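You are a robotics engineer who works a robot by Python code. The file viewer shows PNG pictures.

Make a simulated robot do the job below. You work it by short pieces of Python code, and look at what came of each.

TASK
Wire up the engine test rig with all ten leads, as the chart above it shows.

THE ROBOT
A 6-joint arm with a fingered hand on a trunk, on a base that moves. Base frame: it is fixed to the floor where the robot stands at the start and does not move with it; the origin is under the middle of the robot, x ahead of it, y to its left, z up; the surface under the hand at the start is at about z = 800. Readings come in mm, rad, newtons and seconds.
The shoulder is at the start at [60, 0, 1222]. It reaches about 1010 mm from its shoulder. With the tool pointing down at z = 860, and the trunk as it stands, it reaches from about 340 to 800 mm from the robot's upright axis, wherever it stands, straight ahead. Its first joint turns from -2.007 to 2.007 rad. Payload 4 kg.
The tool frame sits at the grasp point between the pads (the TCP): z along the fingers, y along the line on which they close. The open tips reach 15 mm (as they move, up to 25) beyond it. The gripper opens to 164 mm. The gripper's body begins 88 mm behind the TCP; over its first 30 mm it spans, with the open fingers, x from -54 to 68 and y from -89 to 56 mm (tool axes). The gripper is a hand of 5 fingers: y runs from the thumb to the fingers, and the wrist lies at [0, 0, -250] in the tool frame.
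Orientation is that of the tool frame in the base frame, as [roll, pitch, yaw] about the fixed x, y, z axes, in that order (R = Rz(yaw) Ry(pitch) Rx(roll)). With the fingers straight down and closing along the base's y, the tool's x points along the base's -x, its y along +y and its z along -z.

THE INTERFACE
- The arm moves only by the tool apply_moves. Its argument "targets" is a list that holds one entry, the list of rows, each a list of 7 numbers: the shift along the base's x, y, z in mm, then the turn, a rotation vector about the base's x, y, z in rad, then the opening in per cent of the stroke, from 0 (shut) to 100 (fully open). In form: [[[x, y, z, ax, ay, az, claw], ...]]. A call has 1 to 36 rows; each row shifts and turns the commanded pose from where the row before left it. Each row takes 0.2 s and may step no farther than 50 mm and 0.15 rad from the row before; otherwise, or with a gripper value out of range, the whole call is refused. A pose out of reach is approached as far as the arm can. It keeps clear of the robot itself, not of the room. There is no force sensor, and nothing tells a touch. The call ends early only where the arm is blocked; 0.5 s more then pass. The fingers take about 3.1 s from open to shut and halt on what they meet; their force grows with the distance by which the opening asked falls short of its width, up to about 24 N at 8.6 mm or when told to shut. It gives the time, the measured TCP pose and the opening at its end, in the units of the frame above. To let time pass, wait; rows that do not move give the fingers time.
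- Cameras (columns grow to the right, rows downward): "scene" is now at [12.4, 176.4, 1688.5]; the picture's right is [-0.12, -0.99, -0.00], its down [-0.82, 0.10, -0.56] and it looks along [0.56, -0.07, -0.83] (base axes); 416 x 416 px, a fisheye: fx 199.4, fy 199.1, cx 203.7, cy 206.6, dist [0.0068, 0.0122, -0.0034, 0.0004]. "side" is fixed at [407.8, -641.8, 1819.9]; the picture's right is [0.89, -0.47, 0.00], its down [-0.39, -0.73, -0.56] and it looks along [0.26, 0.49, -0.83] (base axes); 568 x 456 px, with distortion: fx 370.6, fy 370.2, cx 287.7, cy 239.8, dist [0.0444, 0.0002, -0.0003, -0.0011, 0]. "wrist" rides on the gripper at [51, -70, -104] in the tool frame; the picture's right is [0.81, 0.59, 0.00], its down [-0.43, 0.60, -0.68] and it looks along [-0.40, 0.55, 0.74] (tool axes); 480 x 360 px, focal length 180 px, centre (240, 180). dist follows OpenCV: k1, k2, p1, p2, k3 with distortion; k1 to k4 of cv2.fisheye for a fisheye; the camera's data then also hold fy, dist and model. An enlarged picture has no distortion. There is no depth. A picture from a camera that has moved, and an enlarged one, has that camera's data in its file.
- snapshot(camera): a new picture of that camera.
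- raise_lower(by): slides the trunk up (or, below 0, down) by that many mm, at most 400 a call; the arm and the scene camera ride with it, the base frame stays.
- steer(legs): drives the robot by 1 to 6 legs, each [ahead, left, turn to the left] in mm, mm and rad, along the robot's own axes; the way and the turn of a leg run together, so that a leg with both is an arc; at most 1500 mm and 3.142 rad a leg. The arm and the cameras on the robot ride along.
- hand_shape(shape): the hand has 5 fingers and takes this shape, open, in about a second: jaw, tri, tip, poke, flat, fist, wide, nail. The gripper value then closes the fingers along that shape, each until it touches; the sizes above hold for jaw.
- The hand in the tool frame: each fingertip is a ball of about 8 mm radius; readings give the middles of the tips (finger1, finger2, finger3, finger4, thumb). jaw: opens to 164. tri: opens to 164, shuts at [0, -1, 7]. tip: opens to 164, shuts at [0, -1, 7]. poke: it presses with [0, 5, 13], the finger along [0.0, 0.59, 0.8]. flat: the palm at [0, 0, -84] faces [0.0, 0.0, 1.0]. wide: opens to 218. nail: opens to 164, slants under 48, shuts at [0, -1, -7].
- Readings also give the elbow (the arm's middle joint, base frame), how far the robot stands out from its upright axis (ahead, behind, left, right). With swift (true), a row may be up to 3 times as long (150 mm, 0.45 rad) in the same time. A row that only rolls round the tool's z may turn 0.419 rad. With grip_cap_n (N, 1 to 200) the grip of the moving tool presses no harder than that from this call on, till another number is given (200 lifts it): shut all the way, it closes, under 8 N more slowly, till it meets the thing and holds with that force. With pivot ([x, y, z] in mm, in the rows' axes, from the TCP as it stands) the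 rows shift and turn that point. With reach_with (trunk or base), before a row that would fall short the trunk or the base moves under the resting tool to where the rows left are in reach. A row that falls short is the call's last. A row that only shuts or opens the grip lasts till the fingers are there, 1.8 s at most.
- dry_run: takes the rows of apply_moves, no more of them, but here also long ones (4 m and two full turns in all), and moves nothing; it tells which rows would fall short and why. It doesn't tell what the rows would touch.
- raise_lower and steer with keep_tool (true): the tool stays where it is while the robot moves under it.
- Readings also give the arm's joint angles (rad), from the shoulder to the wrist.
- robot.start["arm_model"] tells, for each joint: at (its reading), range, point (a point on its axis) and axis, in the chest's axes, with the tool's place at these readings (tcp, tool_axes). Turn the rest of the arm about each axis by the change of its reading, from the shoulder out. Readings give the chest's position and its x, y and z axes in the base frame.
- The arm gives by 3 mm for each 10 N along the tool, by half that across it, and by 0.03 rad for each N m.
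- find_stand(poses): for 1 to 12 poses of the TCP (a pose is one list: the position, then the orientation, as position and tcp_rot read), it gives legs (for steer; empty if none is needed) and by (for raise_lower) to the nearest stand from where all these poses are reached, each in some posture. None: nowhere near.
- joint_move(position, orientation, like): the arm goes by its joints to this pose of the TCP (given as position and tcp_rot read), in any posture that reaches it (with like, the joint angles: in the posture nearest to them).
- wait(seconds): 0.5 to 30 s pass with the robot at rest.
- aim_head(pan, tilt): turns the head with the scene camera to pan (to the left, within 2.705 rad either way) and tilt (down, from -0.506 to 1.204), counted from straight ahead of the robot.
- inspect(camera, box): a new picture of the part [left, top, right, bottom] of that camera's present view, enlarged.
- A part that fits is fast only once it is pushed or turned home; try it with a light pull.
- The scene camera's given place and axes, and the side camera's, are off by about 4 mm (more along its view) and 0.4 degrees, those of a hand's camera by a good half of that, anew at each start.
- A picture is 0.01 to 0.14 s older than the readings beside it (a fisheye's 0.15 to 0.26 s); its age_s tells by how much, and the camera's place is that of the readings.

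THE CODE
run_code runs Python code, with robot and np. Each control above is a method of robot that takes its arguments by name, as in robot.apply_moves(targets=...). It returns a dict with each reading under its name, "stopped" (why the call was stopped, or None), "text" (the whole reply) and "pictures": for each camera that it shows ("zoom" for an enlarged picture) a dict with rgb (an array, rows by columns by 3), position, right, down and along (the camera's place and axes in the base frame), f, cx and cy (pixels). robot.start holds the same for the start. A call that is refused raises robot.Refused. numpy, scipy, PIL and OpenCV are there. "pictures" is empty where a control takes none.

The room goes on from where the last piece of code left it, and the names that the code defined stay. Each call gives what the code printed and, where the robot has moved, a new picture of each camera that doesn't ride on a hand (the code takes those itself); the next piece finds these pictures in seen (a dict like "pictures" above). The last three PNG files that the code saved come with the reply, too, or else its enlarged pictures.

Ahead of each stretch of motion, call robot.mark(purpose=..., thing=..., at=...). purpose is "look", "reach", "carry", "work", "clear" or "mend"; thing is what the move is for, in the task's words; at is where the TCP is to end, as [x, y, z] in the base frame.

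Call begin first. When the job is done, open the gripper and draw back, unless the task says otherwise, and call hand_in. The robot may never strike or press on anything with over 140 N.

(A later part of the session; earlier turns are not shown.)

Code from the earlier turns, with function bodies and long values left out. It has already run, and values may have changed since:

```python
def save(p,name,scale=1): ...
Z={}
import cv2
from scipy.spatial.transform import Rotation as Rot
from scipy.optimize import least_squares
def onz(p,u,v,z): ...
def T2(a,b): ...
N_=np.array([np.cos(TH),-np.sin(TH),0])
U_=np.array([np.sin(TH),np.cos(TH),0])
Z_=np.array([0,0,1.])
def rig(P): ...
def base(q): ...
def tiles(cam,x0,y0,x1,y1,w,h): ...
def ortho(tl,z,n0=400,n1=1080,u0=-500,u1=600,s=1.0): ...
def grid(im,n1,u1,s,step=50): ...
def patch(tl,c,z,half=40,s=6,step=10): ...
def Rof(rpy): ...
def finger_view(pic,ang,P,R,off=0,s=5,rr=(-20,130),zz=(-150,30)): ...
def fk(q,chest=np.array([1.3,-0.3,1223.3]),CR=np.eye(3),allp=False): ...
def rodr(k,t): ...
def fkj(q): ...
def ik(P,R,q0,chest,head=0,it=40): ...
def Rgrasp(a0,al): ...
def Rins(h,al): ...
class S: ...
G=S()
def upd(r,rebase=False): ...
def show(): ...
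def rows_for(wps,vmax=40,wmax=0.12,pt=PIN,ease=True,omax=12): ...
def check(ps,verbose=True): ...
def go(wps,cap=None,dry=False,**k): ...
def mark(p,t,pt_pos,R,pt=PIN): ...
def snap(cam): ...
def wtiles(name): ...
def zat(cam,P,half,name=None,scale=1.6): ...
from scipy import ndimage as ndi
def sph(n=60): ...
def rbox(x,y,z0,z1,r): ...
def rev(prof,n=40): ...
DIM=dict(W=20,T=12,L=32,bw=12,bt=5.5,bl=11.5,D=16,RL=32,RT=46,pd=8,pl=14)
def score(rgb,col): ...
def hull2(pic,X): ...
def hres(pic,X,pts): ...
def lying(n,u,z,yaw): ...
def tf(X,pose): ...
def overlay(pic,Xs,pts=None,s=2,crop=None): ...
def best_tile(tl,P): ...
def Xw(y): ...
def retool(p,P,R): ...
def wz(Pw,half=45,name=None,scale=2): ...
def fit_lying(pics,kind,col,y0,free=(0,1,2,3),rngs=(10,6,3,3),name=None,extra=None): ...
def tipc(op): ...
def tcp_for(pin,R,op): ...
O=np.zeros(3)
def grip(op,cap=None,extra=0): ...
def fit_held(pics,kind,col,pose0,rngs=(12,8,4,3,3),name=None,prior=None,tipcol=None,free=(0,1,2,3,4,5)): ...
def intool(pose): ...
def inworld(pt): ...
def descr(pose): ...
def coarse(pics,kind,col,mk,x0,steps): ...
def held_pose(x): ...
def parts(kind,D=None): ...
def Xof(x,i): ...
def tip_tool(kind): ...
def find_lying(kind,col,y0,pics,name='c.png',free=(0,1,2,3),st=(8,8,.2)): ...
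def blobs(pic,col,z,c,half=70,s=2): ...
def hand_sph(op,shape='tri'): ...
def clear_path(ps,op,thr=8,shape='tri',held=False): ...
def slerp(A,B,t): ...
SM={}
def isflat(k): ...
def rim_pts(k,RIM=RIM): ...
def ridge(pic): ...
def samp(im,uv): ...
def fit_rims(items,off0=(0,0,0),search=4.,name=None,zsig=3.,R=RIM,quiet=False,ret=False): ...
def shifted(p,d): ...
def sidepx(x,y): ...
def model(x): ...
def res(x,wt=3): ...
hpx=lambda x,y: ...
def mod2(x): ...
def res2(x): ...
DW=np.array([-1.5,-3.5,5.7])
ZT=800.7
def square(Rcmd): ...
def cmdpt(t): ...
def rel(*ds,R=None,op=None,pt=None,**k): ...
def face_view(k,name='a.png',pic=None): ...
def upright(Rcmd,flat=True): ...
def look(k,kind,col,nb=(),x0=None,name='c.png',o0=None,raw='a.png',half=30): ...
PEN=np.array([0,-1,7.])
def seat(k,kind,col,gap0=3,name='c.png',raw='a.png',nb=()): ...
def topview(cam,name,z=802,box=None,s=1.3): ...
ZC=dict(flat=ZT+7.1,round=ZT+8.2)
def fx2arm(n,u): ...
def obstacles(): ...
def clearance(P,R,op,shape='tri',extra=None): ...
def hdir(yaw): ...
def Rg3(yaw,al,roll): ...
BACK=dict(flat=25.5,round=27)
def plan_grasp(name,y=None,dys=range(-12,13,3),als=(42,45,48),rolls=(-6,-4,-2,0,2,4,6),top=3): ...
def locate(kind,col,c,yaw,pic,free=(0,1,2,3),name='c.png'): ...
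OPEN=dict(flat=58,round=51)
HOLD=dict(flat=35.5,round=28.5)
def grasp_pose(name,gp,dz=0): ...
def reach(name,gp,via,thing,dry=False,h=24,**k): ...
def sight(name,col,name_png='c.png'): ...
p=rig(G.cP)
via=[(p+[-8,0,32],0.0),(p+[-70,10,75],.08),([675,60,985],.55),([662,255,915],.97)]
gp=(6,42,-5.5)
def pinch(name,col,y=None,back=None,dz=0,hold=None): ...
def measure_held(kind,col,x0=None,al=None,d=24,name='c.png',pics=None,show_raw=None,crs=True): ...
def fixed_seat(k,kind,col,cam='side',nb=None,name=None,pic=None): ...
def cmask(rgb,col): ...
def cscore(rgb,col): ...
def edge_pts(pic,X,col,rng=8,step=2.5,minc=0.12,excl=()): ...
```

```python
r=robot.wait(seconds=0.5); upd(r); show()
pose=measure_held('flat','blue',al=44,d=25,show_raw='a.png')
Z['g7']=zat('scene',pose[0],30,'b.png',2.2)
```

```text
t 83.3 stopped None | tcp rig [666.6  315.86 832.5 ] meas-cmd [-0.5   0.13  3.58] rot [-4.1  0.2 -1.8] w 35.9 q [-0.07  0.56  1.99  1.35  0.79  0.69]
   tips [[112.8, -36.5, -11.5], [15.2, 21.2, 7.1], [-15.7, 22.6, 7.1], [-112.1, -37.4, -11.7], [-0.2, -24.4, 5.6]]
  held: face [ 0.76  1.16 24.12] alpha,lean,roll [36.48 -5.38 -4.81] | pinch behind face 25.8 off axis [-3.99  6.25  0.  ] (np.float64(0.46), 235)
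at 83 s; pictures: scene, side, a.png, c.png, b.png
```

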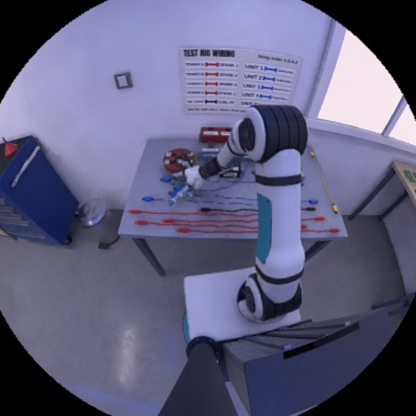

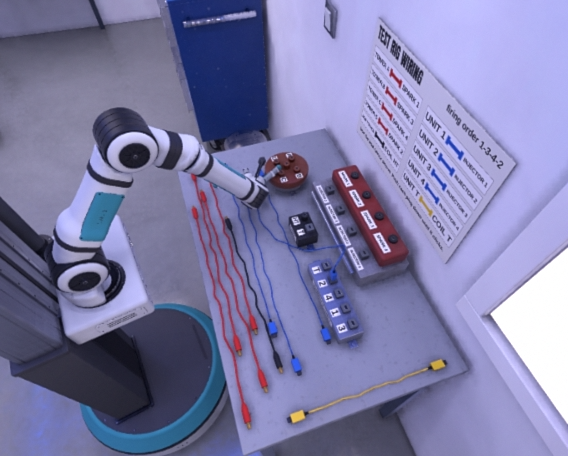

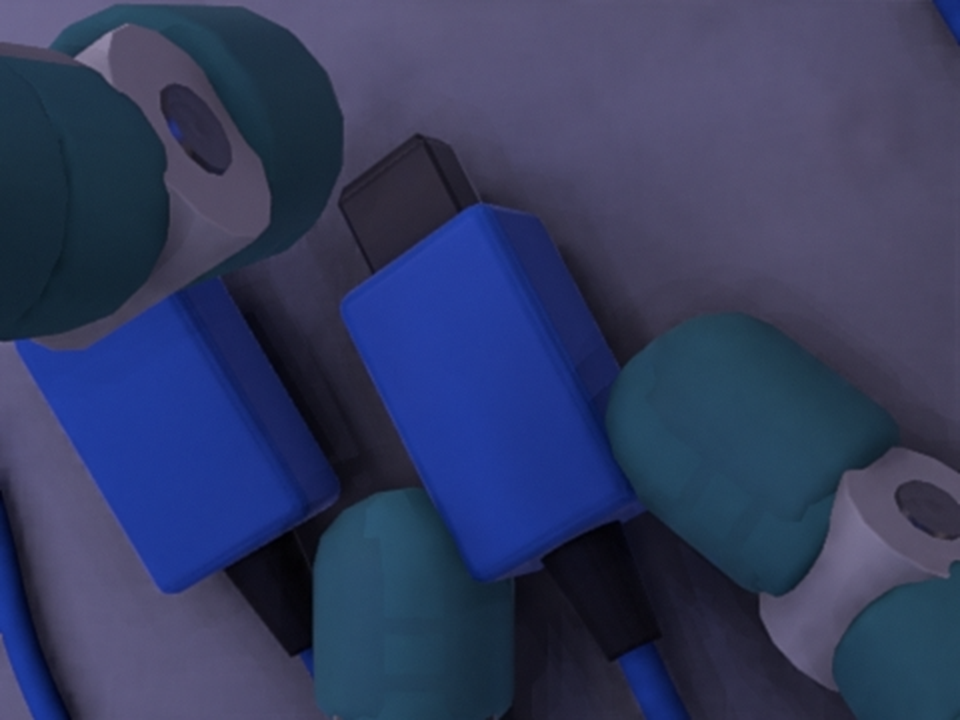

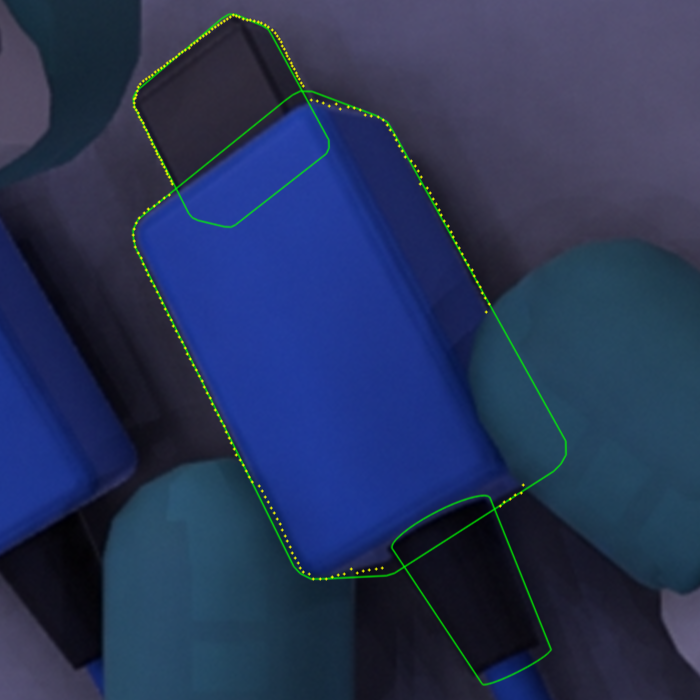

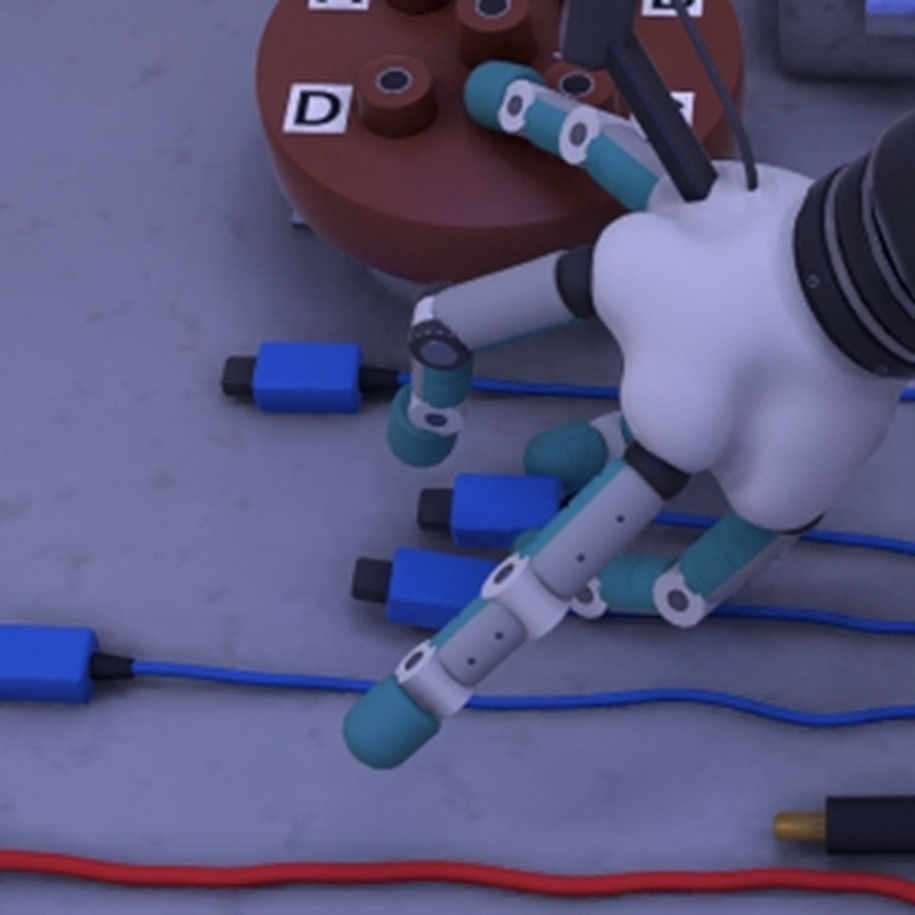

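```python
def edge_pts(pic,X,col,rng=8,step=2.5,minc=0.12,excl=()):
    if '_s'+col not in pic:
        pic['_s'+col]=(score(pic['rgb'],col),cscore(pic['rgb'],col),ndi.distance_transform_edt(~cmask(pic['rgb'],col)),ndi.distance_transform_edt(~cmask(pic['rgb'],'teal')))
    sc,cs,dm,dt=pic['_s'+col]; H,W=sc.shape; v,_=hull2(pic,X); v=np.vstack([v,v[:1]])
    s=np.r_[0,np.cumsum(np.linalg.norm(np.diff(v,axis=0),axis=1))]; t=np.arange(0,s[-1],step)
    f=lambda t:np.stack([np.interp(t%s[-1],s,v[:,0]),np.interp(t%s[-1],s,v[:,1])],1)
    p=f(t); d=f(t+1.5)-f(t-1.5); nr=np.stack([d[:,1],-d[:,0]],1); nr/=np.linalg.norm(nr,axis=1)[:,None]
    k=np.arange(-rng-4,rng+3.01,.25); Q=p[:,None]+k[None,:,None]*nr[:,None]
    def grad(im): return -ndi.gaussian_filter1d(ndi.map_coordinates(im,[Q[...,1]-.5,Q[...,0]-.5],order=1,mode='nearest'),3,axis=1,order=1,mode='nearest')*4
    gr=grad(sc); gc=gr if cs is None else grad(cs); out=[]; eqs=[hull2(pic,E)[1] for E in excl]
    for i in range(len(p)):
        lo,hi=(16,len(k)-12) if cs is None else (16,len(k)-4)
        j=np.argmax(gc[i,lo:hi])+lo
        if gc[i,j]*3<minc or not(gc[i,j]>=gc[i,j-1] and gc[i,j]>=gc[i,j+1]): continue
        g=gr[i]
        if cs is not None:
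            c=[m for m in range(j-14,min(j+4,len(k)-2)) if g[m]>=g[m-1] and g[m]>=g[m+1] and g[m]>0.025]
            if not c: continue
            j=max(c,key=lambda m:g[m])
        o=0.5*(g[j-1]-g[j+1])/(g[j-1]-2*g[j]+g[j+1]-1e-12); q=p[i]+(k[j]+o*.25)*nr[i]
        if not(3<q[0]<W-3 and 3<q[1]<H-3): continue
        if any((e[:,:2]@q+e[:,2]).max()<1.5 for e in eqs): continue
        if dm[int(q[1]),int(q[0])]>(6 if col=='gold' else 3.5): continue
        out.append(q)
    return np.array(out).reshape(-1,2)
pose=measure_held('flat','blue',al=44,d=25,pics=G.hpics)
```

```text
held: face [-0.05  2.57 26.43] alpha,lean,roll [43.17 -2.7  -3.99] | pinch behind face 27.3 off axis [-1.55  0.77  0.  ] (np.float64(0.24), 240)
at 83 s; pictures: c.png
```

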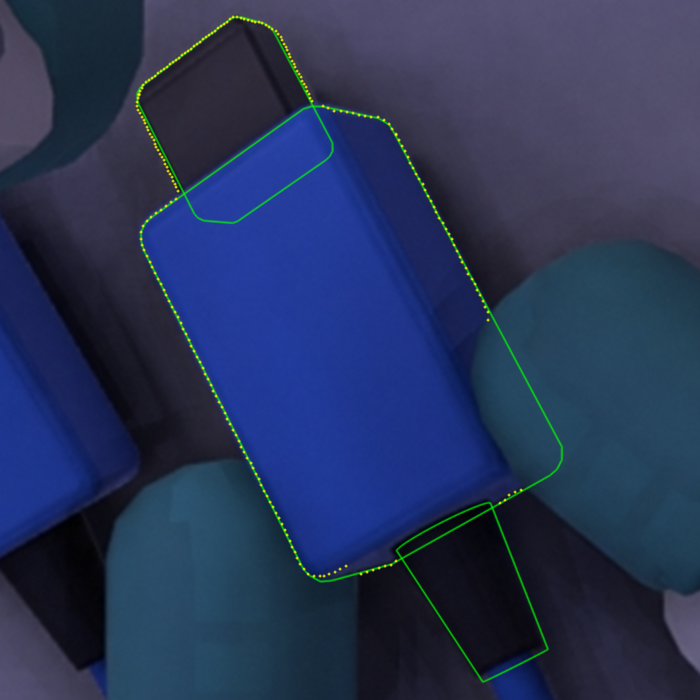

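```python
DIM.update(bt=6.8,bw=12.0)
def carry(k,via,thing,lean=38,h=-N_,hz=13,dry=False,off=None,**kw):
    kd=G.kind; tt=tip_tool(kd); Ri=Rins(h,lean); off=np.array(DW if off is None else off,float); G.off=off.copy(); G.h=h
    if kd=='flat':
        x=Ri@G.held[1][:,0]; Ri=Rot.from_rotvec(np.cross(x,U_*np.sign(x@U_))).as_matrix()@Ri
    t0=G.cP+G.cR@tt; tg=base(SM[k]+off+[0,0,hz]); op=G.open; G.target=None
    wp=[(t0+[0,0,22],slerp(G.cR,Ri,.02),op)]+[(base(p),slerp(G.cR,Ri,s),op) for p,s in via]+[(tg,Ri,op)]
    ps=go(wp,pt=tt,dry=True,**kw); clear_path(ps[1:],op,held=True)
    if dry: return ps
    mark('carry',thing,base(SM[k]+off),Ri,tt); go(wp,pt=tt,**kw)
via=[([690,300,900],.25),([800,170,935],.75),([890,100,915],.98)]
ps=carry('I2',via,'blue lead to INJECTOR 2',dry=True,off=[0,-4.5,6.5]); print(check(ps,False).round(2)[::2])
```

```text
rows 19 q end [ 0.04  0.54  1.63 -0.26  0.32  0.42] min|J6| 0.32 max step 0.15
  near: {}
[[-0.07  0.52  1.99  1.29  0.8   0.74]
 [-0.08  0.41  1.94  1.02  0.78  0.86]
 [-0.08  0.35  1.89  0.77  0.8   0.91]
 [-0.08  0.32  1.84  0.56  0.79  0.89]
 [-0.08  0.31  1.79  0.38  0.78  0.84]
 [-0.08  0.32  1.76  0.21  0.74  0.76]
 [-0.06  0.33  1.74  0.06  0.66  0.67]
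 [-0.03  0.37  1.72 -0.07  0.55  0.56]
 [ 0.02  0.45  1.68 -0.22  0.4   0.45]
 [ 0.04  0.54  1.63 -0.26  0.32  0.42]]
at 83 s; pictures: none, as the robot has not moved
```

```python
carry('I2',via,'blue lead to INJECTOR 2',off=[0,-4.5,6.5])
def look(k,nb=(),x0=None,name='c.png',raw='a.png',half=30,search=2.5,al=None):
    kind,col=G.kind,G.col
    pose=measure_held(kind,col,x0=(G.hx if x0 is None else x0) if al is None else None,al=al,d=BACK[kind],name=name); G.pose=pose
    o0=G.off; its=[(wz(base(SM[j]+o0),half),j) for j in (k,)+tuple(nb)]; G.its=its
    if raw: save(np.clip(wz(base(SM[k]+o0+[0,0,10]),50)['rgb']*1.4,0,255).astype(np.uint8),raw,2)
    o,ob=fit_rims(its,off0=o0,search=search,zsig=1.0 if not nb else 5,ret=True,name='b.png')
    if np.linalg.norm(o-o0)>9: print('  RIM FIT FAILED'); o=o0
    G.off=o
    if nb:
        o1,ob=fit_rims(its[:1],off0=G.off,search=1.2,zsig=.02,ret=True,quiet=True)
        if len(ob[0][2])>=8 and np.linalg.norm(o1-G.off)<2: o=o1
    a=pose[1][:,2]; G.tipw=rig(pose[0]+a*(DIM['bl'] if kind=='flat' else DIM['pl'])); G.hole=SM[k]+o; G.axw=rig(a)
    print('  own rim',o-G.off,'tip - hole',G.tipw-G.hole,'tilt n,u deg',np.degrees(np.arcsin(G.axw[:2])),'width axis',rig(pose[1][:,0])); return pose
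pose=look('I2',nb=('I1','I3'),search=5,al=46)
```

```text
rows 19 q end [ 0.04  0.54  1.63 -0.26  0.32  0.42] min|J6| 0.32 max step 0.15
  near: {}
  rows 19 q end [ 0.04  0.54  1.63 -0.26  0.32  0.42] min|J6| 0.32 max step 0.15
t 87.7 stopped None | tcp rig [894.68  90.2  924.  ] meas-cmd [ 1.35  0.49 -0.02] rot [-0.6 -0.8  3.4] w 35.9 q [ 0.04  0.53  1.63 -0.26  0.33  0.42]
   tips [[112.7, -36.7, -10.8], [15.2, 21.2, 7.1], [-14.5, 21.2, 6.1], [-112.1, -37.4, -11.7], [-0.2, -24.4, 5.6]]
  held: face [-0.22  2.41 26.96] alpha,lean,roll [43.76 -3.39 -2.51] | pinch behind face 27.7 off axis [-1.04 -0.55  0.  ] (np.float64(0.31), 175)
  rims: shift [-3.4  -5.37  7.93] res 0.44 [('I2', 23), ('I1', 46), ('I3', 1)]
  own rim [-0.73 -0.03 -0.  ] tip - hole [ 4.23  0.66 11.08] tilt n,u deg [-5.85 -0.7 ] width axis [ 0.02  1.   -0.01]
at 88 s; pictures: scene, side, c.png, a.png, b.png
```

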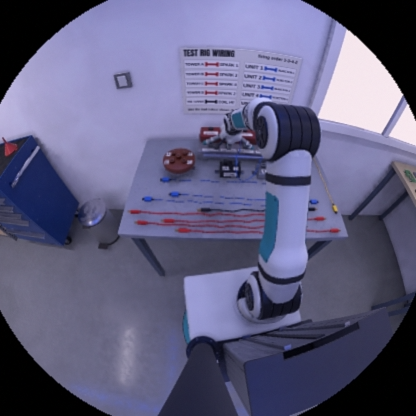

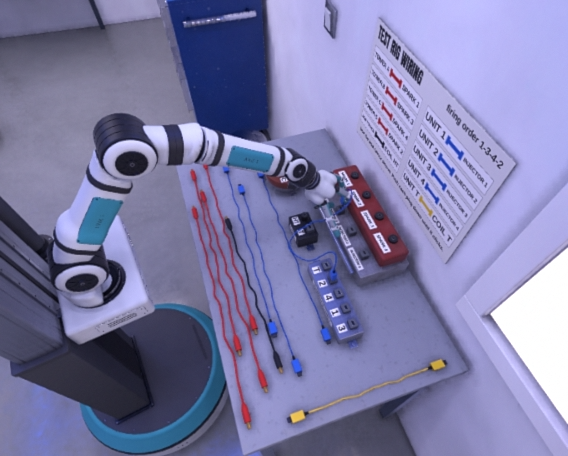

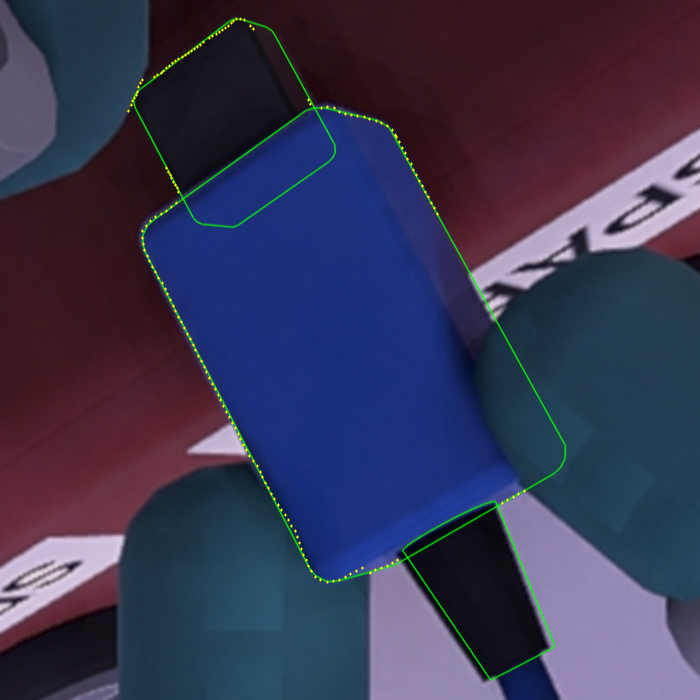

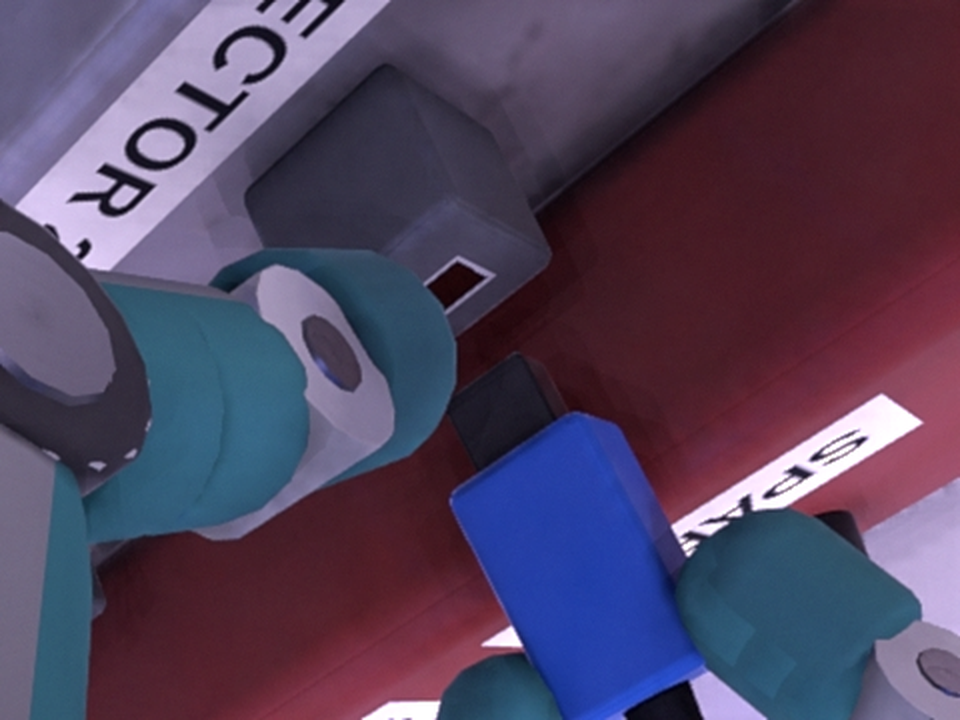

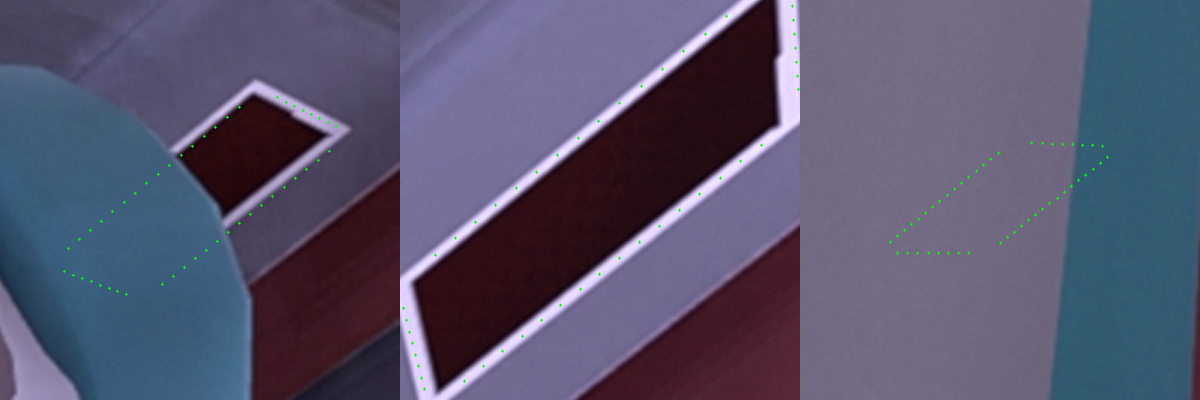

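```python
def align(k,hz=3.5,bias=(0.2,0),nb=(),lean_fix=0):
    kd=G.kind; tt=tip_tool(kd); R=G.cR
    Rw=G.R@G.held[1]; side=np.cross(Z_,G.h)   # the hand's cross axis
    if kd=='flat':
        x=Rw[:,0]; R=Rot.from_rotvec(np.cross(x,U_*np.sign(x@U_))).as_matrix()@R
    else:
        a=Rw[:,2]; R=Rot.from_rotvec(-G.h*np.arcsin(a@side)*np.sign(np.cross(-G.h,a)@side)*-1).as_matrix()@R
    if lean_fix: R=Rot.from_rotvec(side*np.radians(lean_fix)).as_matrix()@R
    d=G.hole+[bias[0],bias[1],hz]-G.tipw; p=G.cP+G.cR@cmdpt(tt); dz=d[2]
    wp=[(p+base([d[0],d[1],dz*.5]),R,G.open),(p+base(d),R,G.open)]
    go(wp,pt=cmdpt(tt),vmax=4.5,ease=False)
    return look(k,nb=nb)
pose=align('I2',nb=('I1',))
```

```text
rows 3 q end [ 0.05  0.53  1.66 -0.18  0.29  0.33] min|J6| 0.29 max step 0.05
t 88.9 stopped None | tcp rig [889.14  88.12 916.  ] meas-cmd [-0.15 -0.13 -0.44] rot [-1.9  1.3 -4. ] w 36.2 q [ 0.05  0.53  1.66 -0.2   0.3   0.35]
   tips [[112.7, -36.7, -10.8], [16.0, 21.9, 6.9], [-14.5, 21.2, 6.1], [-112.1, -37.4, -11.7], [-0.2, -24.4, 5.6]]
  held: face [ 0.75  2.72 26.88] alpha,lean,roll [43.45 -1.21 -0.92] | pinch behind face 27.7 off axis [-0.58 -0.36 -0.  ] (np.float64(0.24), 178)
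  rims: shift [-2.84 -6.03  8.39] res 0.36 [('I2', 21), ('I1', 48)]
  own rim [-0.95 -0.03 -0.  ] tip - hole [0.12 1.84 3.29] tilt n,u deg [-5.55  2.13] width axis [0.04 1.   0.03]
at 89 s; pictures: scene, side, c.png, a.png, b.png
```

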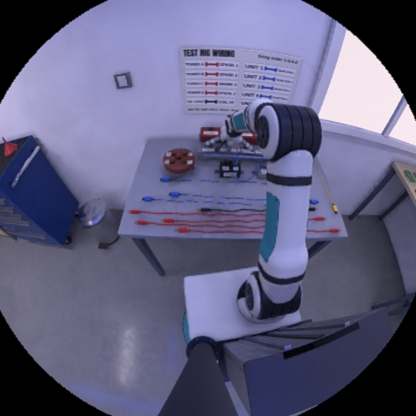

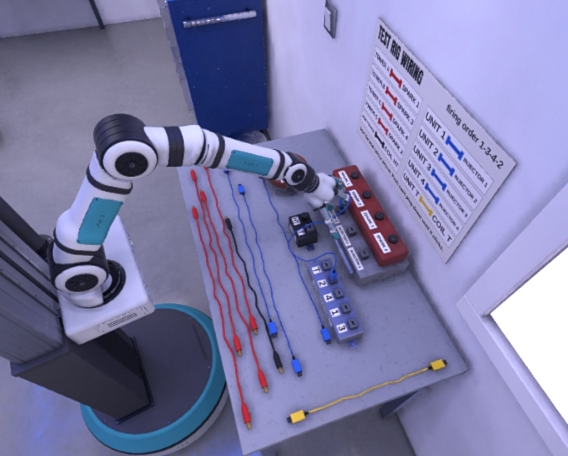

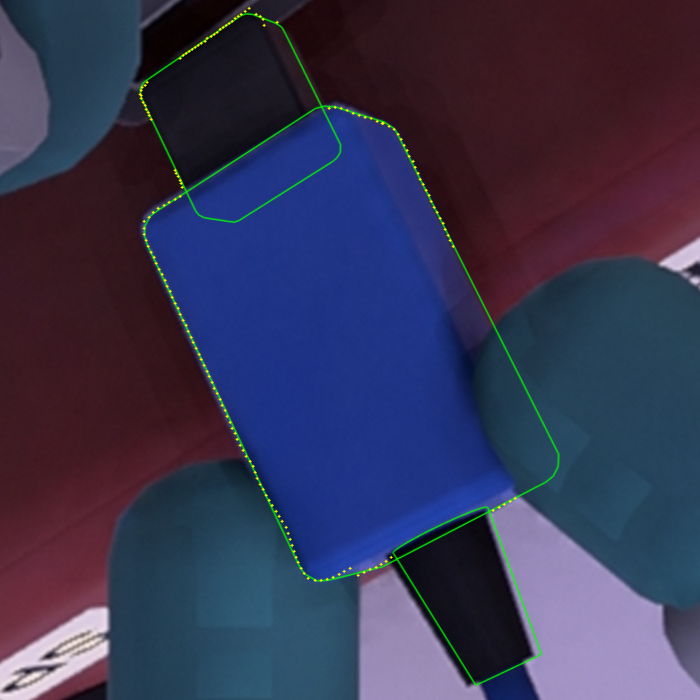

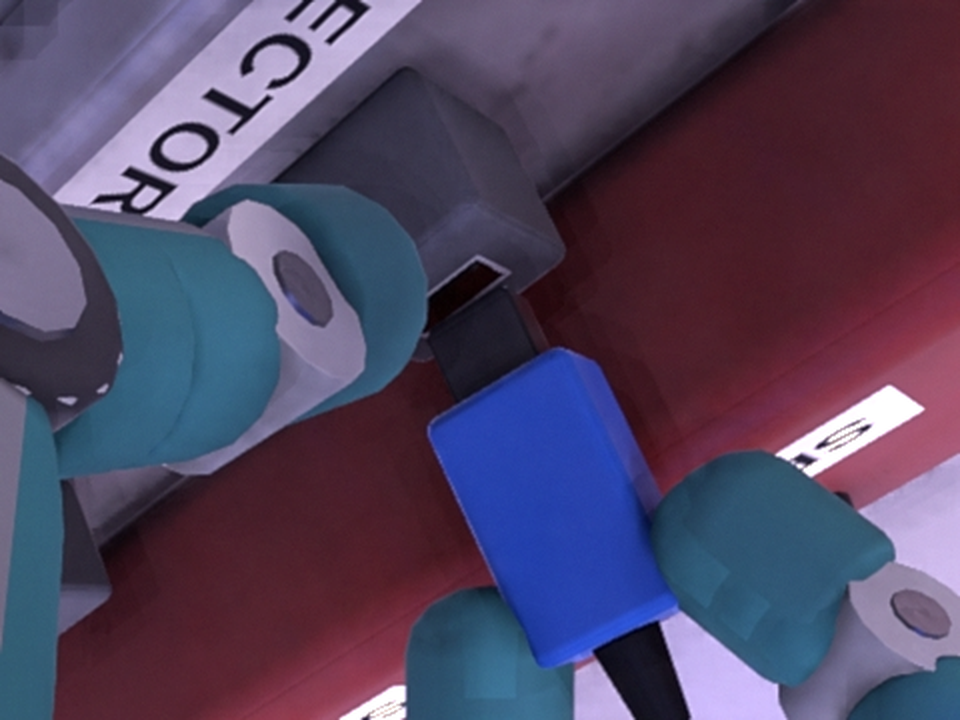

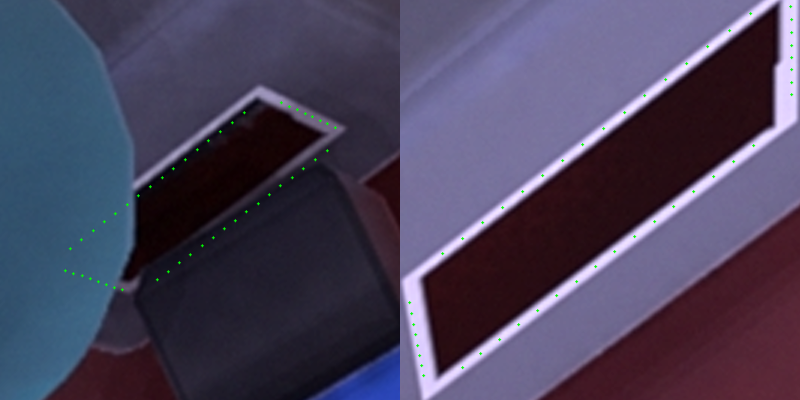

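```python
def enter(k,bias=(0.2,0),depth=7,nb=(),dlean=10):
    kd=G.kind; tt=cmdpt(tip_tool(kd)); R=G.cR; Rw=G.R@G.held[1]; side=np.cross(Z_,G.h)
    if kd=='flat':
        x=Rw[:,0]; R=Rot.from_rotvec(np.cross(x,U_*np.sign(x@U_))).as_matrix()@R
    d=G.hole+[bias[0],bias[1],0]-G.tipw; p=G.cP+G.cR@tt+base([d[0],d[1],0]); z0=d[2]
    mid=(G.tips[1]+G.tips[2])/2; a=R@G.cR.T@Rw[:,2]; L=(tip_tool(kd)-mid)@G.held[1][:,2]; arm=-a*L; sw=-arm*[1,1,0]   # brings the pinch over the tip
    pc=tt-L*G.cR.T@Rw[:,2]; p=p+arm
    R2=Rot.from_rotvec(-side*np.radians(dlean)).as_matrix()@R
    if abs(R2[2,2])<abs(R[2,2]): R2=Rot.from_rotvec(side*np.radians(dlean)).as_matrix()@R
    op=G.open; wp=[(p+[0,0,z0*.35],R,op),(p+[0,0,z0-1],R,op),(p+sw*.55+[0,0,z0-3.5],R,op),(p+sw+[0,0,z0-depth],slerp(R,R2,.5),op),(p+sw*1.1+[0,0,z0-depth-1.5],R2,op)]
    mark('work',G.thing,p+[0,0,z0-depth],R2,pc); go(wp,pt=pc,vmax=3.3,wmax=.1,ease=False)
    al=np.degrees(np.arccos(-G.R[2,2])); pose=measure_held(kd,G.col,al=al,d=BACK[kd]-1.5); G.pose=pose
    save(np.clip(wz(base(G.hole+[0,0,10]),45)['rgb']*1.5,0,255).astype(np.uint8),'a.png',2)
    a=pose[1][:,2]; tipw=rig(pose[0]+a*(DIM['bl'] if kd=='flat' else DIM['pl']))+rig(G.P-G.cP)*[0,0,1]
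    print('  tip - hole about',tipw-G.hole,'tilt',np.degrees(np.arcsin(rig(a)[:2])))
G.thing='blue lead into INJECTOR 2'
enter('I2')
```

```text
rows 5 q end [ 0.06  0.59  1.52 -0.07  0.54  0.17] min|J6| 0.28 max step 0.14
t 90.4 stopped None | tcp rig [885.03  87.89 912.8 ] meas-cmd [0.83 1.14 4.29] rot [ 1.3 -5.2  4.2] w 35.4 q [ 0.06  0.58  1.52 -0.07  0.54  0.16]
   tips [[112.7, -36.7, -10.8], [15.0, 21.3, 7.5], [-16.3, 22.0, 6.9], [-112.1, -37.4, -11.7], [-0.2, -24.4, 5.6]]
  held: face [ 0.29  9.53 30.29] alpha,lean,roll [29.61 -0.34 -3.1 ] | pinch behind face 26.1 off axis [-1.05 -0.93 -0.  ] (np.float64(0.21), 155)
  tip - hole about [-0.16 -0.2  -3.06] tilt [-1.38  0.82]
at 90 s; pictures: scene, side, c.png, a.png
```

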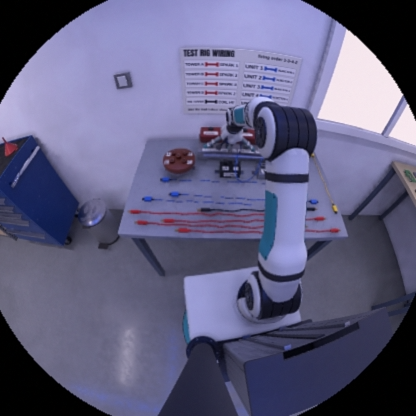

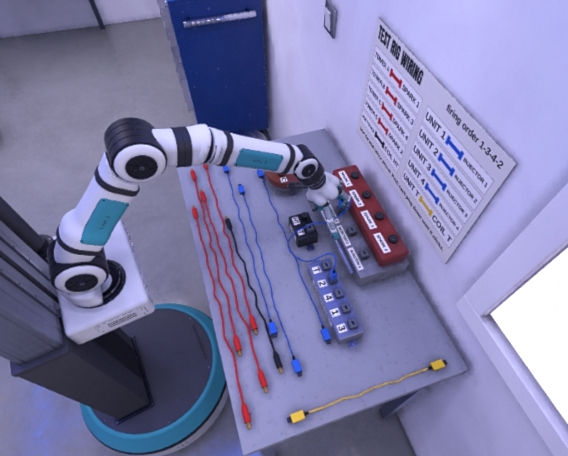

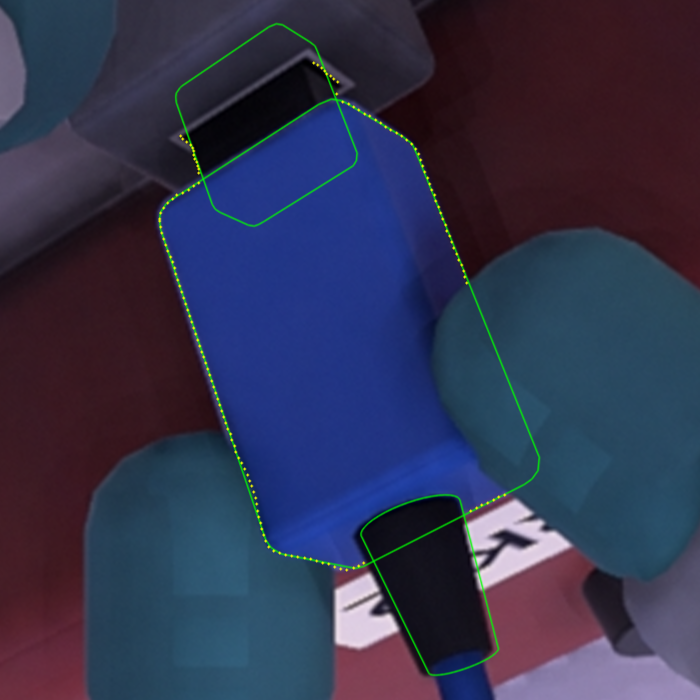

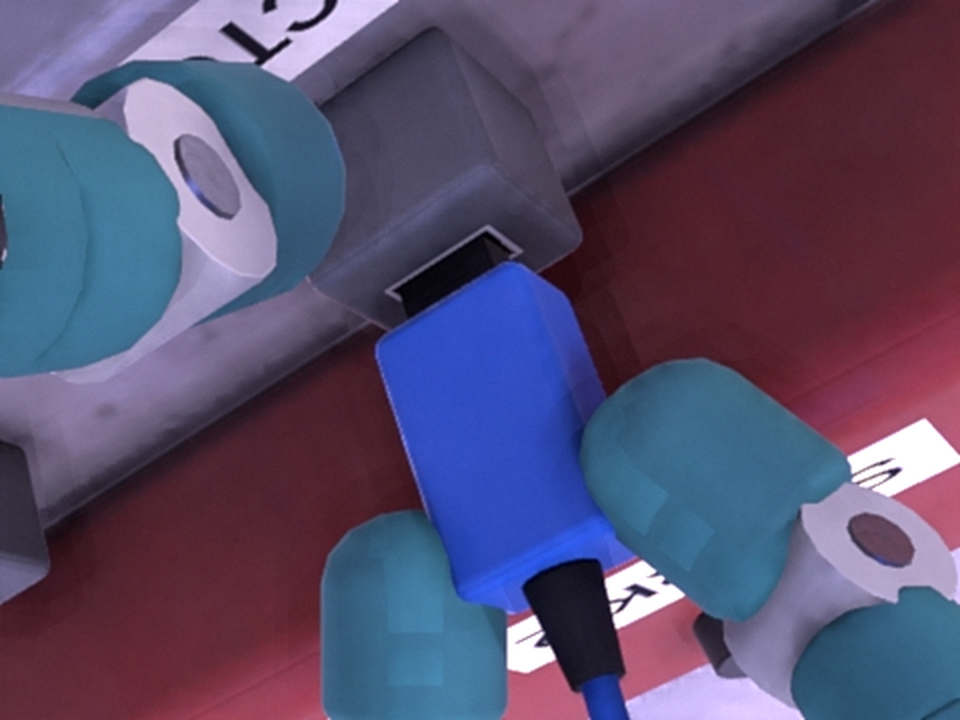

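```python
tl=topview('side','a.png'); z=zat('side',base(SM['I2']+[0,0,15]),22,'b.png'); w=snap('wrist'); save(w['rgb'],'c.png',2); show()
```

```text
t 90.4 stopped None | tcp rig [885.03  87.89 912.8 ] meas-cmd [0.83 1.14 4.29] rot [ 1.3 -5.2  4.2] w 35.4 q [ 0.06  0.58  1.52 -0.07  0.54  0.16]
   tips [[112.7, -36.7, -10.8], [15.0, 21.3, 7.5], [-16.3, 22.0, 6.9], [-112.1, -37.4, -11.7], [-0.2, -24.4, 5.6]]
at 90 s; pictures: a.png, b.png, c.png
```

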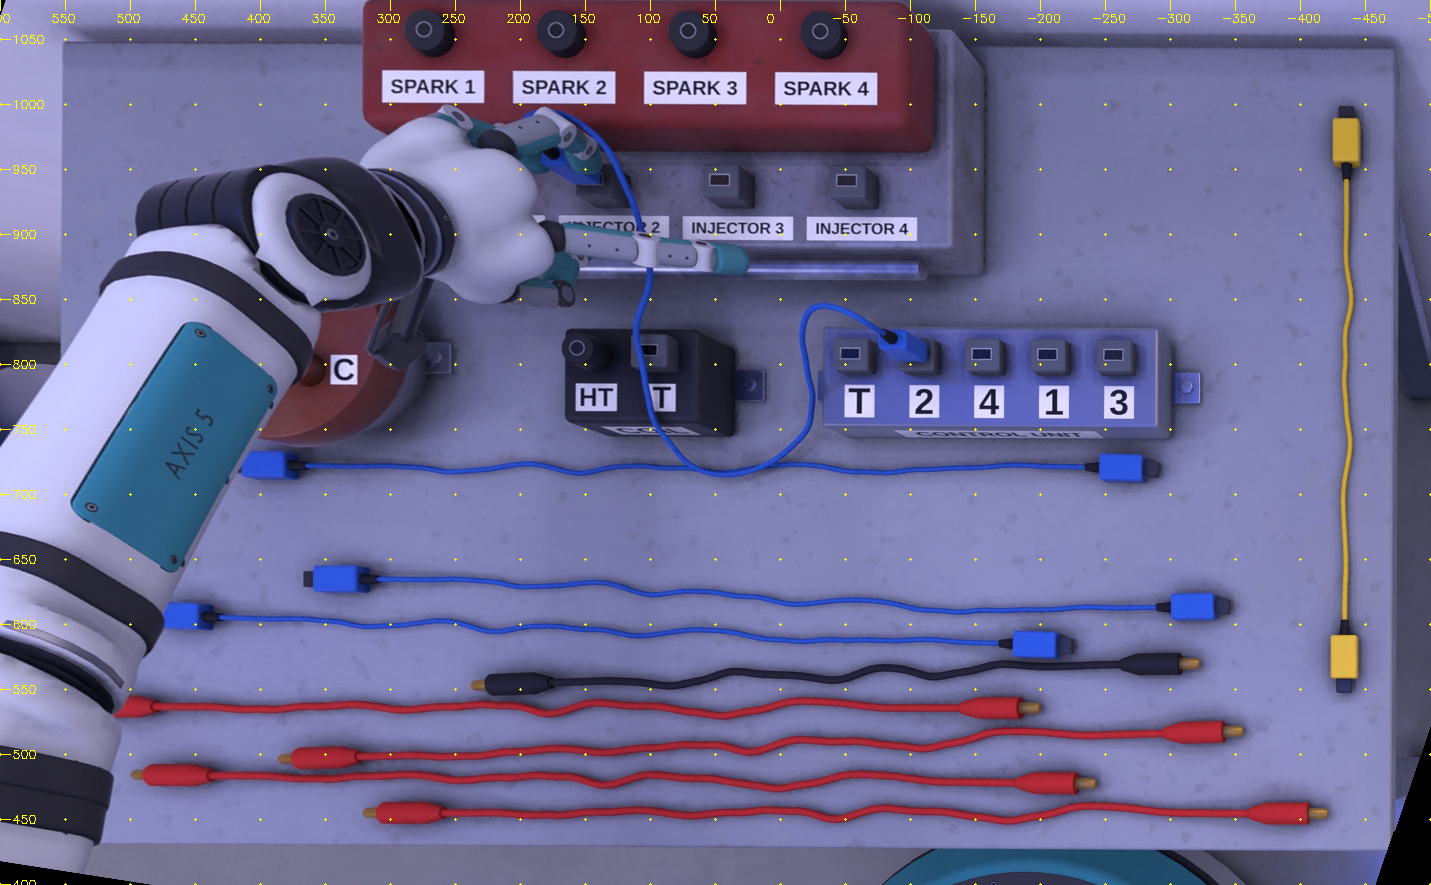

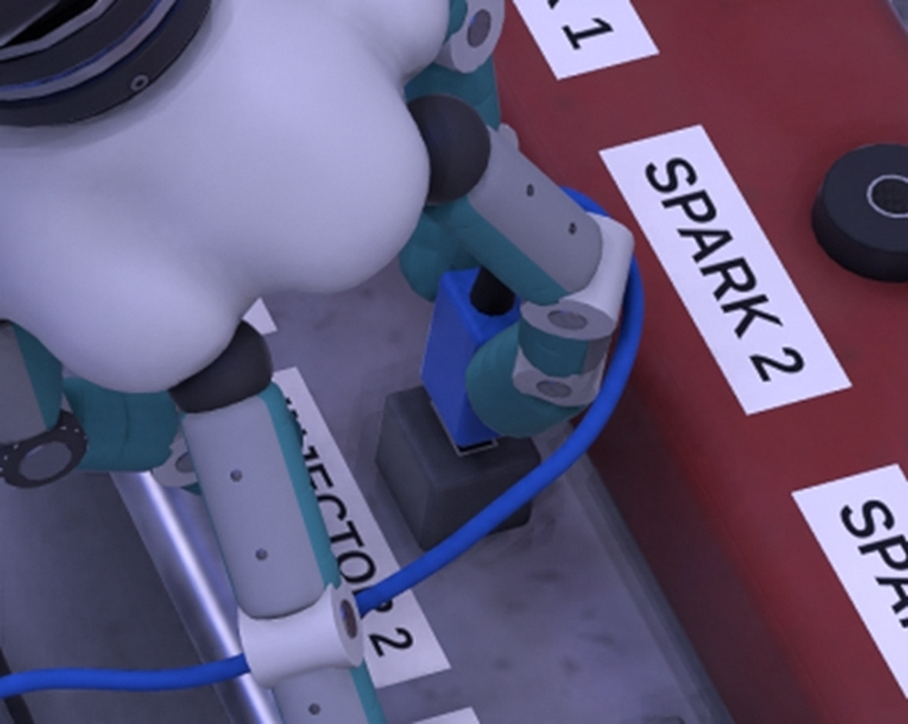

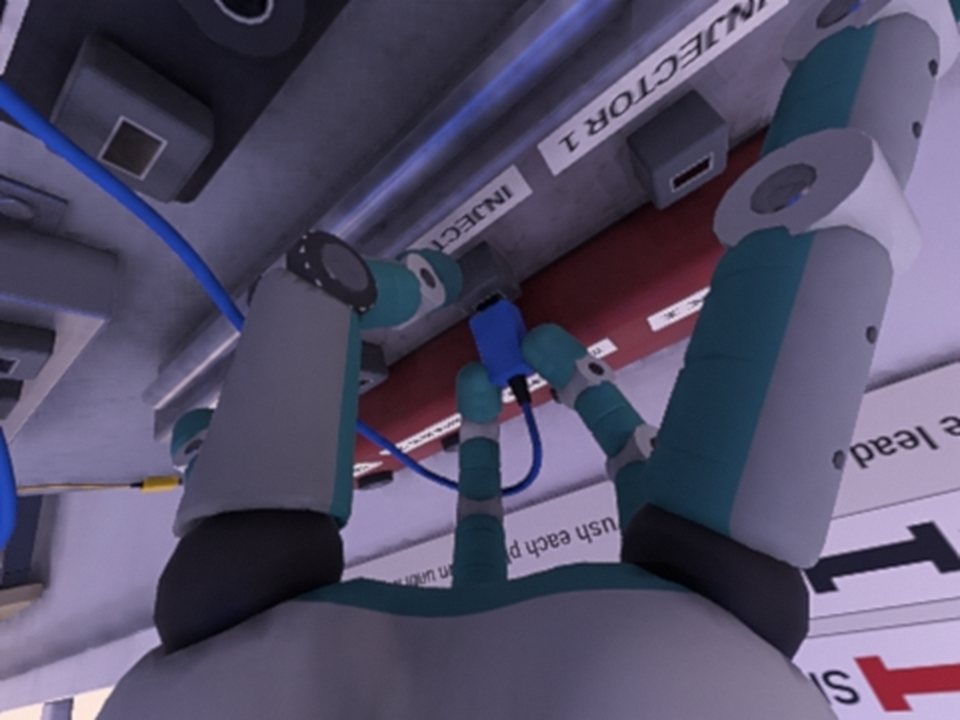

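```python
for t,P,R,cP,cR,tips,q in G.log[-26:]:
    print(round(t,1),'cmd',rig(cP),'m-c',rig(P-cP),'lean',round(np.degrees(np.arccos(-R[2,2])),1),'f2',tips[1],'f3',tips[2],'th',tips[4])
print(G.hole,G.pose[0] if 0 else rig(G.pose[0]), G.hx)
p=wz(base(G.hole+[0,0,12]),40); save(np.clip(p['rgb']*1.5,0,255).astype(np.uint8),'a.png',2)
```

```text
43.3 cmd [ 676.82 -346.21  816.15] m-c [1.03 1.12 4.85] lean 0.4 f2 [10.3 -2.5 -4.2] f3 [-13.2   9.9   4.2] th [-0.1 12.6 -7.6]
45.0 cmd [ 676.82 -346.21  816.15] m-c [1.05 1.02 1.35] lean 0.2 f2 [  0.5 -12.7   1.2] f3 [-3.1 -5.6  5.9] th [  0.1 -39.8   4.1]
48.6 cmd [ 683.35 -388.65  853.83] m-c [ 0.02  0.39 -1.53] lean 47.9 f2 [21.5 29.9  6. ] f3 [-22.   31.4   6.1] th [  0.2 -38.1   6.4]
50.1 cmd [ 685.49 -341.78  831.98] m-c [-0.04  1.82  2.32] lean 46.1 f2 [21.7 29.5  6.4] f3 [-21.9  27.5   6.2] th [  0.2 -38.1   6.4]
51.9 cmd [ 682.12 -339.4   827.97] m-c [0.89 0.17 1.33] lean 46.1 f2 [17.4 22.4  7.3] f3 [-16.6  20.4   7.4] th [  0.4 -24.9   6. ]
57.1 cmd [ 778.31 -122.81  899.71] m-c [-0.07  1.75  1.09] lean 29.9 f2 [16.5 21.1  6.8] f3 [-16.5  21.8   7.3] th [  0.3 -24.9   6.8]
58.4 cmd [ 779.6  -129.77  886.55] m-c [0.09 0.03 0.05] lean 29.7 f2 [15.8 20.5  5.9] f3 [-14.9  21.2   6.4] th [  0.3 -24.9   6.8]
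59.2 cmd [ 779.4  -129.17  881.55] m-c [-0.64  0.2   3.25] lean 30.0 f2 [16.4 21.2  6.4] f3 [-14.9  21.2   6.4] th [  0.3 -24.9   6.8]
60.2 cmd [ 769.9  -128.87  879.55] m-c [1.07 1.21 4.15] lean 30.3 f2 [16.  22.7  6.8] f3 [-15.5  23.2   7.5] th [  0.3 -24.9   6.8]
61.1 cmd [ 768.34 -128.2   881.28] m-c [-0.18  0.41  1.32] lean 36.7 f2 [14.9 20.   4.8] f3 [-15.6  20.1   5.4] th [  0.3 -24.9   6.8]
61.9 cmd [ 773.34 -128.5   883.08] m-c [-0.22  0.68  0.02] lean 36.7 f2 [14.8 18.8  5.9] f3 [-15.7  19.7   5.9] th [  0.3 -24.9   6.8]
62.9 cmd [ 777.94 -128.8   887.08] m-c [-1.58 -0.95 -0.28] lean 36.7 f2 [16.  21.7  7.3] f3 [-14.4  21.1   6.9] th [  0.3 -24.9   6.8]
64.2 cmd [ 772.34 -128.8   876.08] m-c [0.57 0.44 1.12] lean 36.7 f2 [14.7 22.1  7.3] f3 [-14.9  21.9   6. ] th [  0.3 -24.9   6.8]
65.4 cmd [ 767.57 -128.8   872.54] m-c [0.64 1.93 3.76] lean 23.2 f2 [15.1 20.2  5.8] f3 [-14.5  20.7   5.9] th [  0.3 -24.9   6.8]
67.3 cmd [ 793.01 -128.65  888.05] m-c [-1.93 -0.12 -0.35] lean 4.1 f2 [17.7 28.1  6.7] f3 [-19.2  26.9   6.2] th [ -0.5 -32.8   6.9]
70.5 cmd [ 793.01 -128.65  888.05] m-c [-1.4  -0.24 -0.65] lean 4.1 f2 [ 6.9 11.5  5.9] f3 [-6.8 12.4  6.9] th [ -0.2 -11.4   4.8]
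71.6 cmd [ 793.01 -128.65  877.05] m-c [-0.39  0.42  5.75] lean 4.2 f2 [ 6.9 11.5  5.9] f3 [-6.8 12.4  6.9] th [ -0.1 -10.6   5.5]
72.4 cmd [ 793.01 -128.65  885.45] m-c [-0.14 -0.55 -1.35] lean 3.9 f2 [ 6.7 12.6  6.2] f3 [-6.8 12.4  6.9] th [ -0.1 -10.6   5.5]
73.6 cmd [ 793.01 -128.65  883.95] m-c [-0.74  0.06 -0.35] lean 4.0 f2 [21.4 28.8  6.2] f3 [-21.4  28.4   6.7] th [  0.9 -35.8   5.8]
74.7 cmd [ 793.01 -128.65  883.95] m-c [0.4  1.15 0.95] lean 4.0 f2 [21.4 28.8  6.2] f3 [-21.4  28.4   6.7] th [  0.9 -35.8   5.8]
79.6 cmd [662.52 321.96 858.8 ] m-c [0.46 2.14 1.4 ] lean 48.3 f2 [22.1 30.   5.8] f3 [-22.   29.7   6.8] th [  0.2 -36.5   5.9]
81.8 cmd [667.1  315.74 828.92] m-c [-0.91  0.16  1.88] lean 48.2 f2 [17.9 21.4  7.9] f3 [-18.2  18.4   7.4] th [  0.5 -25.1   6.5]
83.3 cmd [667.1  315.74 828.92] m-c [-0.5   0.13  3.58] lean 48.0 f2 [15.2 21.2  7.1] f3 [-15.7  22.6   7.1] th [ -0.2 -24.4   5.6]
87.7 cmd [893.33  89.71 924.02] m-c [ 1.35  0.49 -0.02] lean 38.0 f2 [15.2 21.2  7.1] f3 [-14.5  21.2   6.1] th [ -0.2 -24.4   5.6]
88.9 cmd [889.29  88.26 916.44] m-c [-0.15 -0.13 -0.44] lean 37.9 f2 [16.  21.9  6.9] f3 [-14.5  21.2   6.1] th [ -0.2 -24.4   5.6]
90.4 cmd [884.19  86.75 908.51] m-c [0.83 1.14 4.29] lean 28.2 f2 [15.  21.3  7.5] f3 [-16.3  22.    6.9] th [ -0.2 -24.4   5.6]
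[906.81  87.54 882.79] [906.92  87.19 886.34] [ 0.29  9.53 30.29 29.61 -0.34 -3.1 ]
at 90 s; pictures: a.png
```

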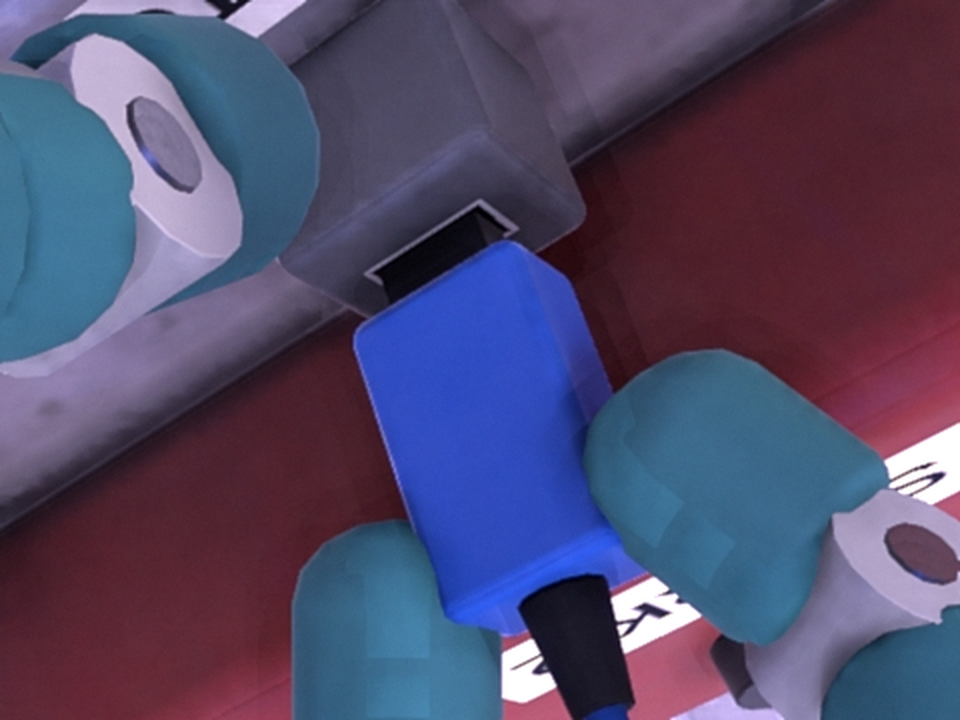

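```python
def regrip(A,zf,lean=4,up=22.5,dry=False,h=None):
    """A: (n,u) of the plug's axis, zf: height of its face; from the light pinch to the pen grasp"""
    kd=G.kind; h=G.h if h is None else h; R1=Rins(h,lean); R0=G.cR; big=50 if kd=='flat' else 45
    mid=(G.tips[1]+G.tips[2])/2; p0=G.cP+R0@np.array([0,21. if kd=='flat' else 18,7]); y0=21. if kd=='flat' else 18
    tg=base([A[0],A[1],zf+up]); z0=p0[2]
    def W(y,s,op,zs):
        R=slerp(R0,R1,s); p=tg.copy(); p[2]=z0+(tg[2]-z0)*zs; return (p-R@np.array([0,y,7.]),R,op)
    wp=[(G.cP,R0,big-7),W(y0+2,.12,big,.1),W(y0-3,.5,big,.6),W(10,.8,big-3,.9),W(2,.97,33,1),W(-1,1,22,1),W(-1,1,4,1)]
    ps=go(wp,pt=O,dry=True,vmax=9,wmax=.13,omax=9,ease=False)
    for w in wp[1:-1]: clear_path([(w[0],w[1])],w[2],thr=4)
    if dry: return
    mark('work',G.thing,tg,R1,PEN); go(wp,pt=O,vmax=9,wmax=.13,omax=9,ease=False)
regrip((906.9,87.4),890.4,dry=True)
```

```text
rows 9 q end [ 0.07  0.97  0.78 -0.01  1.33  0.08] min|J6| 0.56 max step 0.22
  near: {}
  near: {}
  near: {}
  near: {}
  near: {}
at 90 s; pictures: none, as the robot has not moved
```

```python
regrip((906.9,87.4),890.4)
G.off=np.array([-3.5,-5.9,8.4])
w=seat('I2','flat','blue',gap0=7)
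save(fixed_seat('I2','flat','blue',nb=('I3','I4')),'b.png')
```

```text
rows 9 q end [ 0.07  0.97  0.78 -0.01  1.33  0.08] min|J6| 0.56 max step 0.22
  near: {}
  near: {}
  near: {}
  near: {}
  near: {}
  rows 9 q end [ 0.07  0.97  0.78 -0.01  1.33  0.08] min|J6| 0.56 max step 0.22
t 93.0 stopped None | tcp rig [907.67  88.08 922.4 ] meas-cmd [0.26 0.68 2.45] rot [ 1.  -4.8 -0.1] w 30.7 q [ 0.07  0.96  0.78 -0.01  1.32  0.08]
   tips [[93.5, -29.5, 3.5], [8.7, 11.9, 1.3], [-9.6, 12.8, 2.0], [-91.7, -30.0, 3.6], [-0.3, -10.9, -0.1]]
  seat: gap 6.9 u -0.8 tilts -1.3 5.1 0.38 108
   I2 side gap 8.1 0.62 28
at 93 s; pictures: scene, side, a.png, c.png, b.png
```

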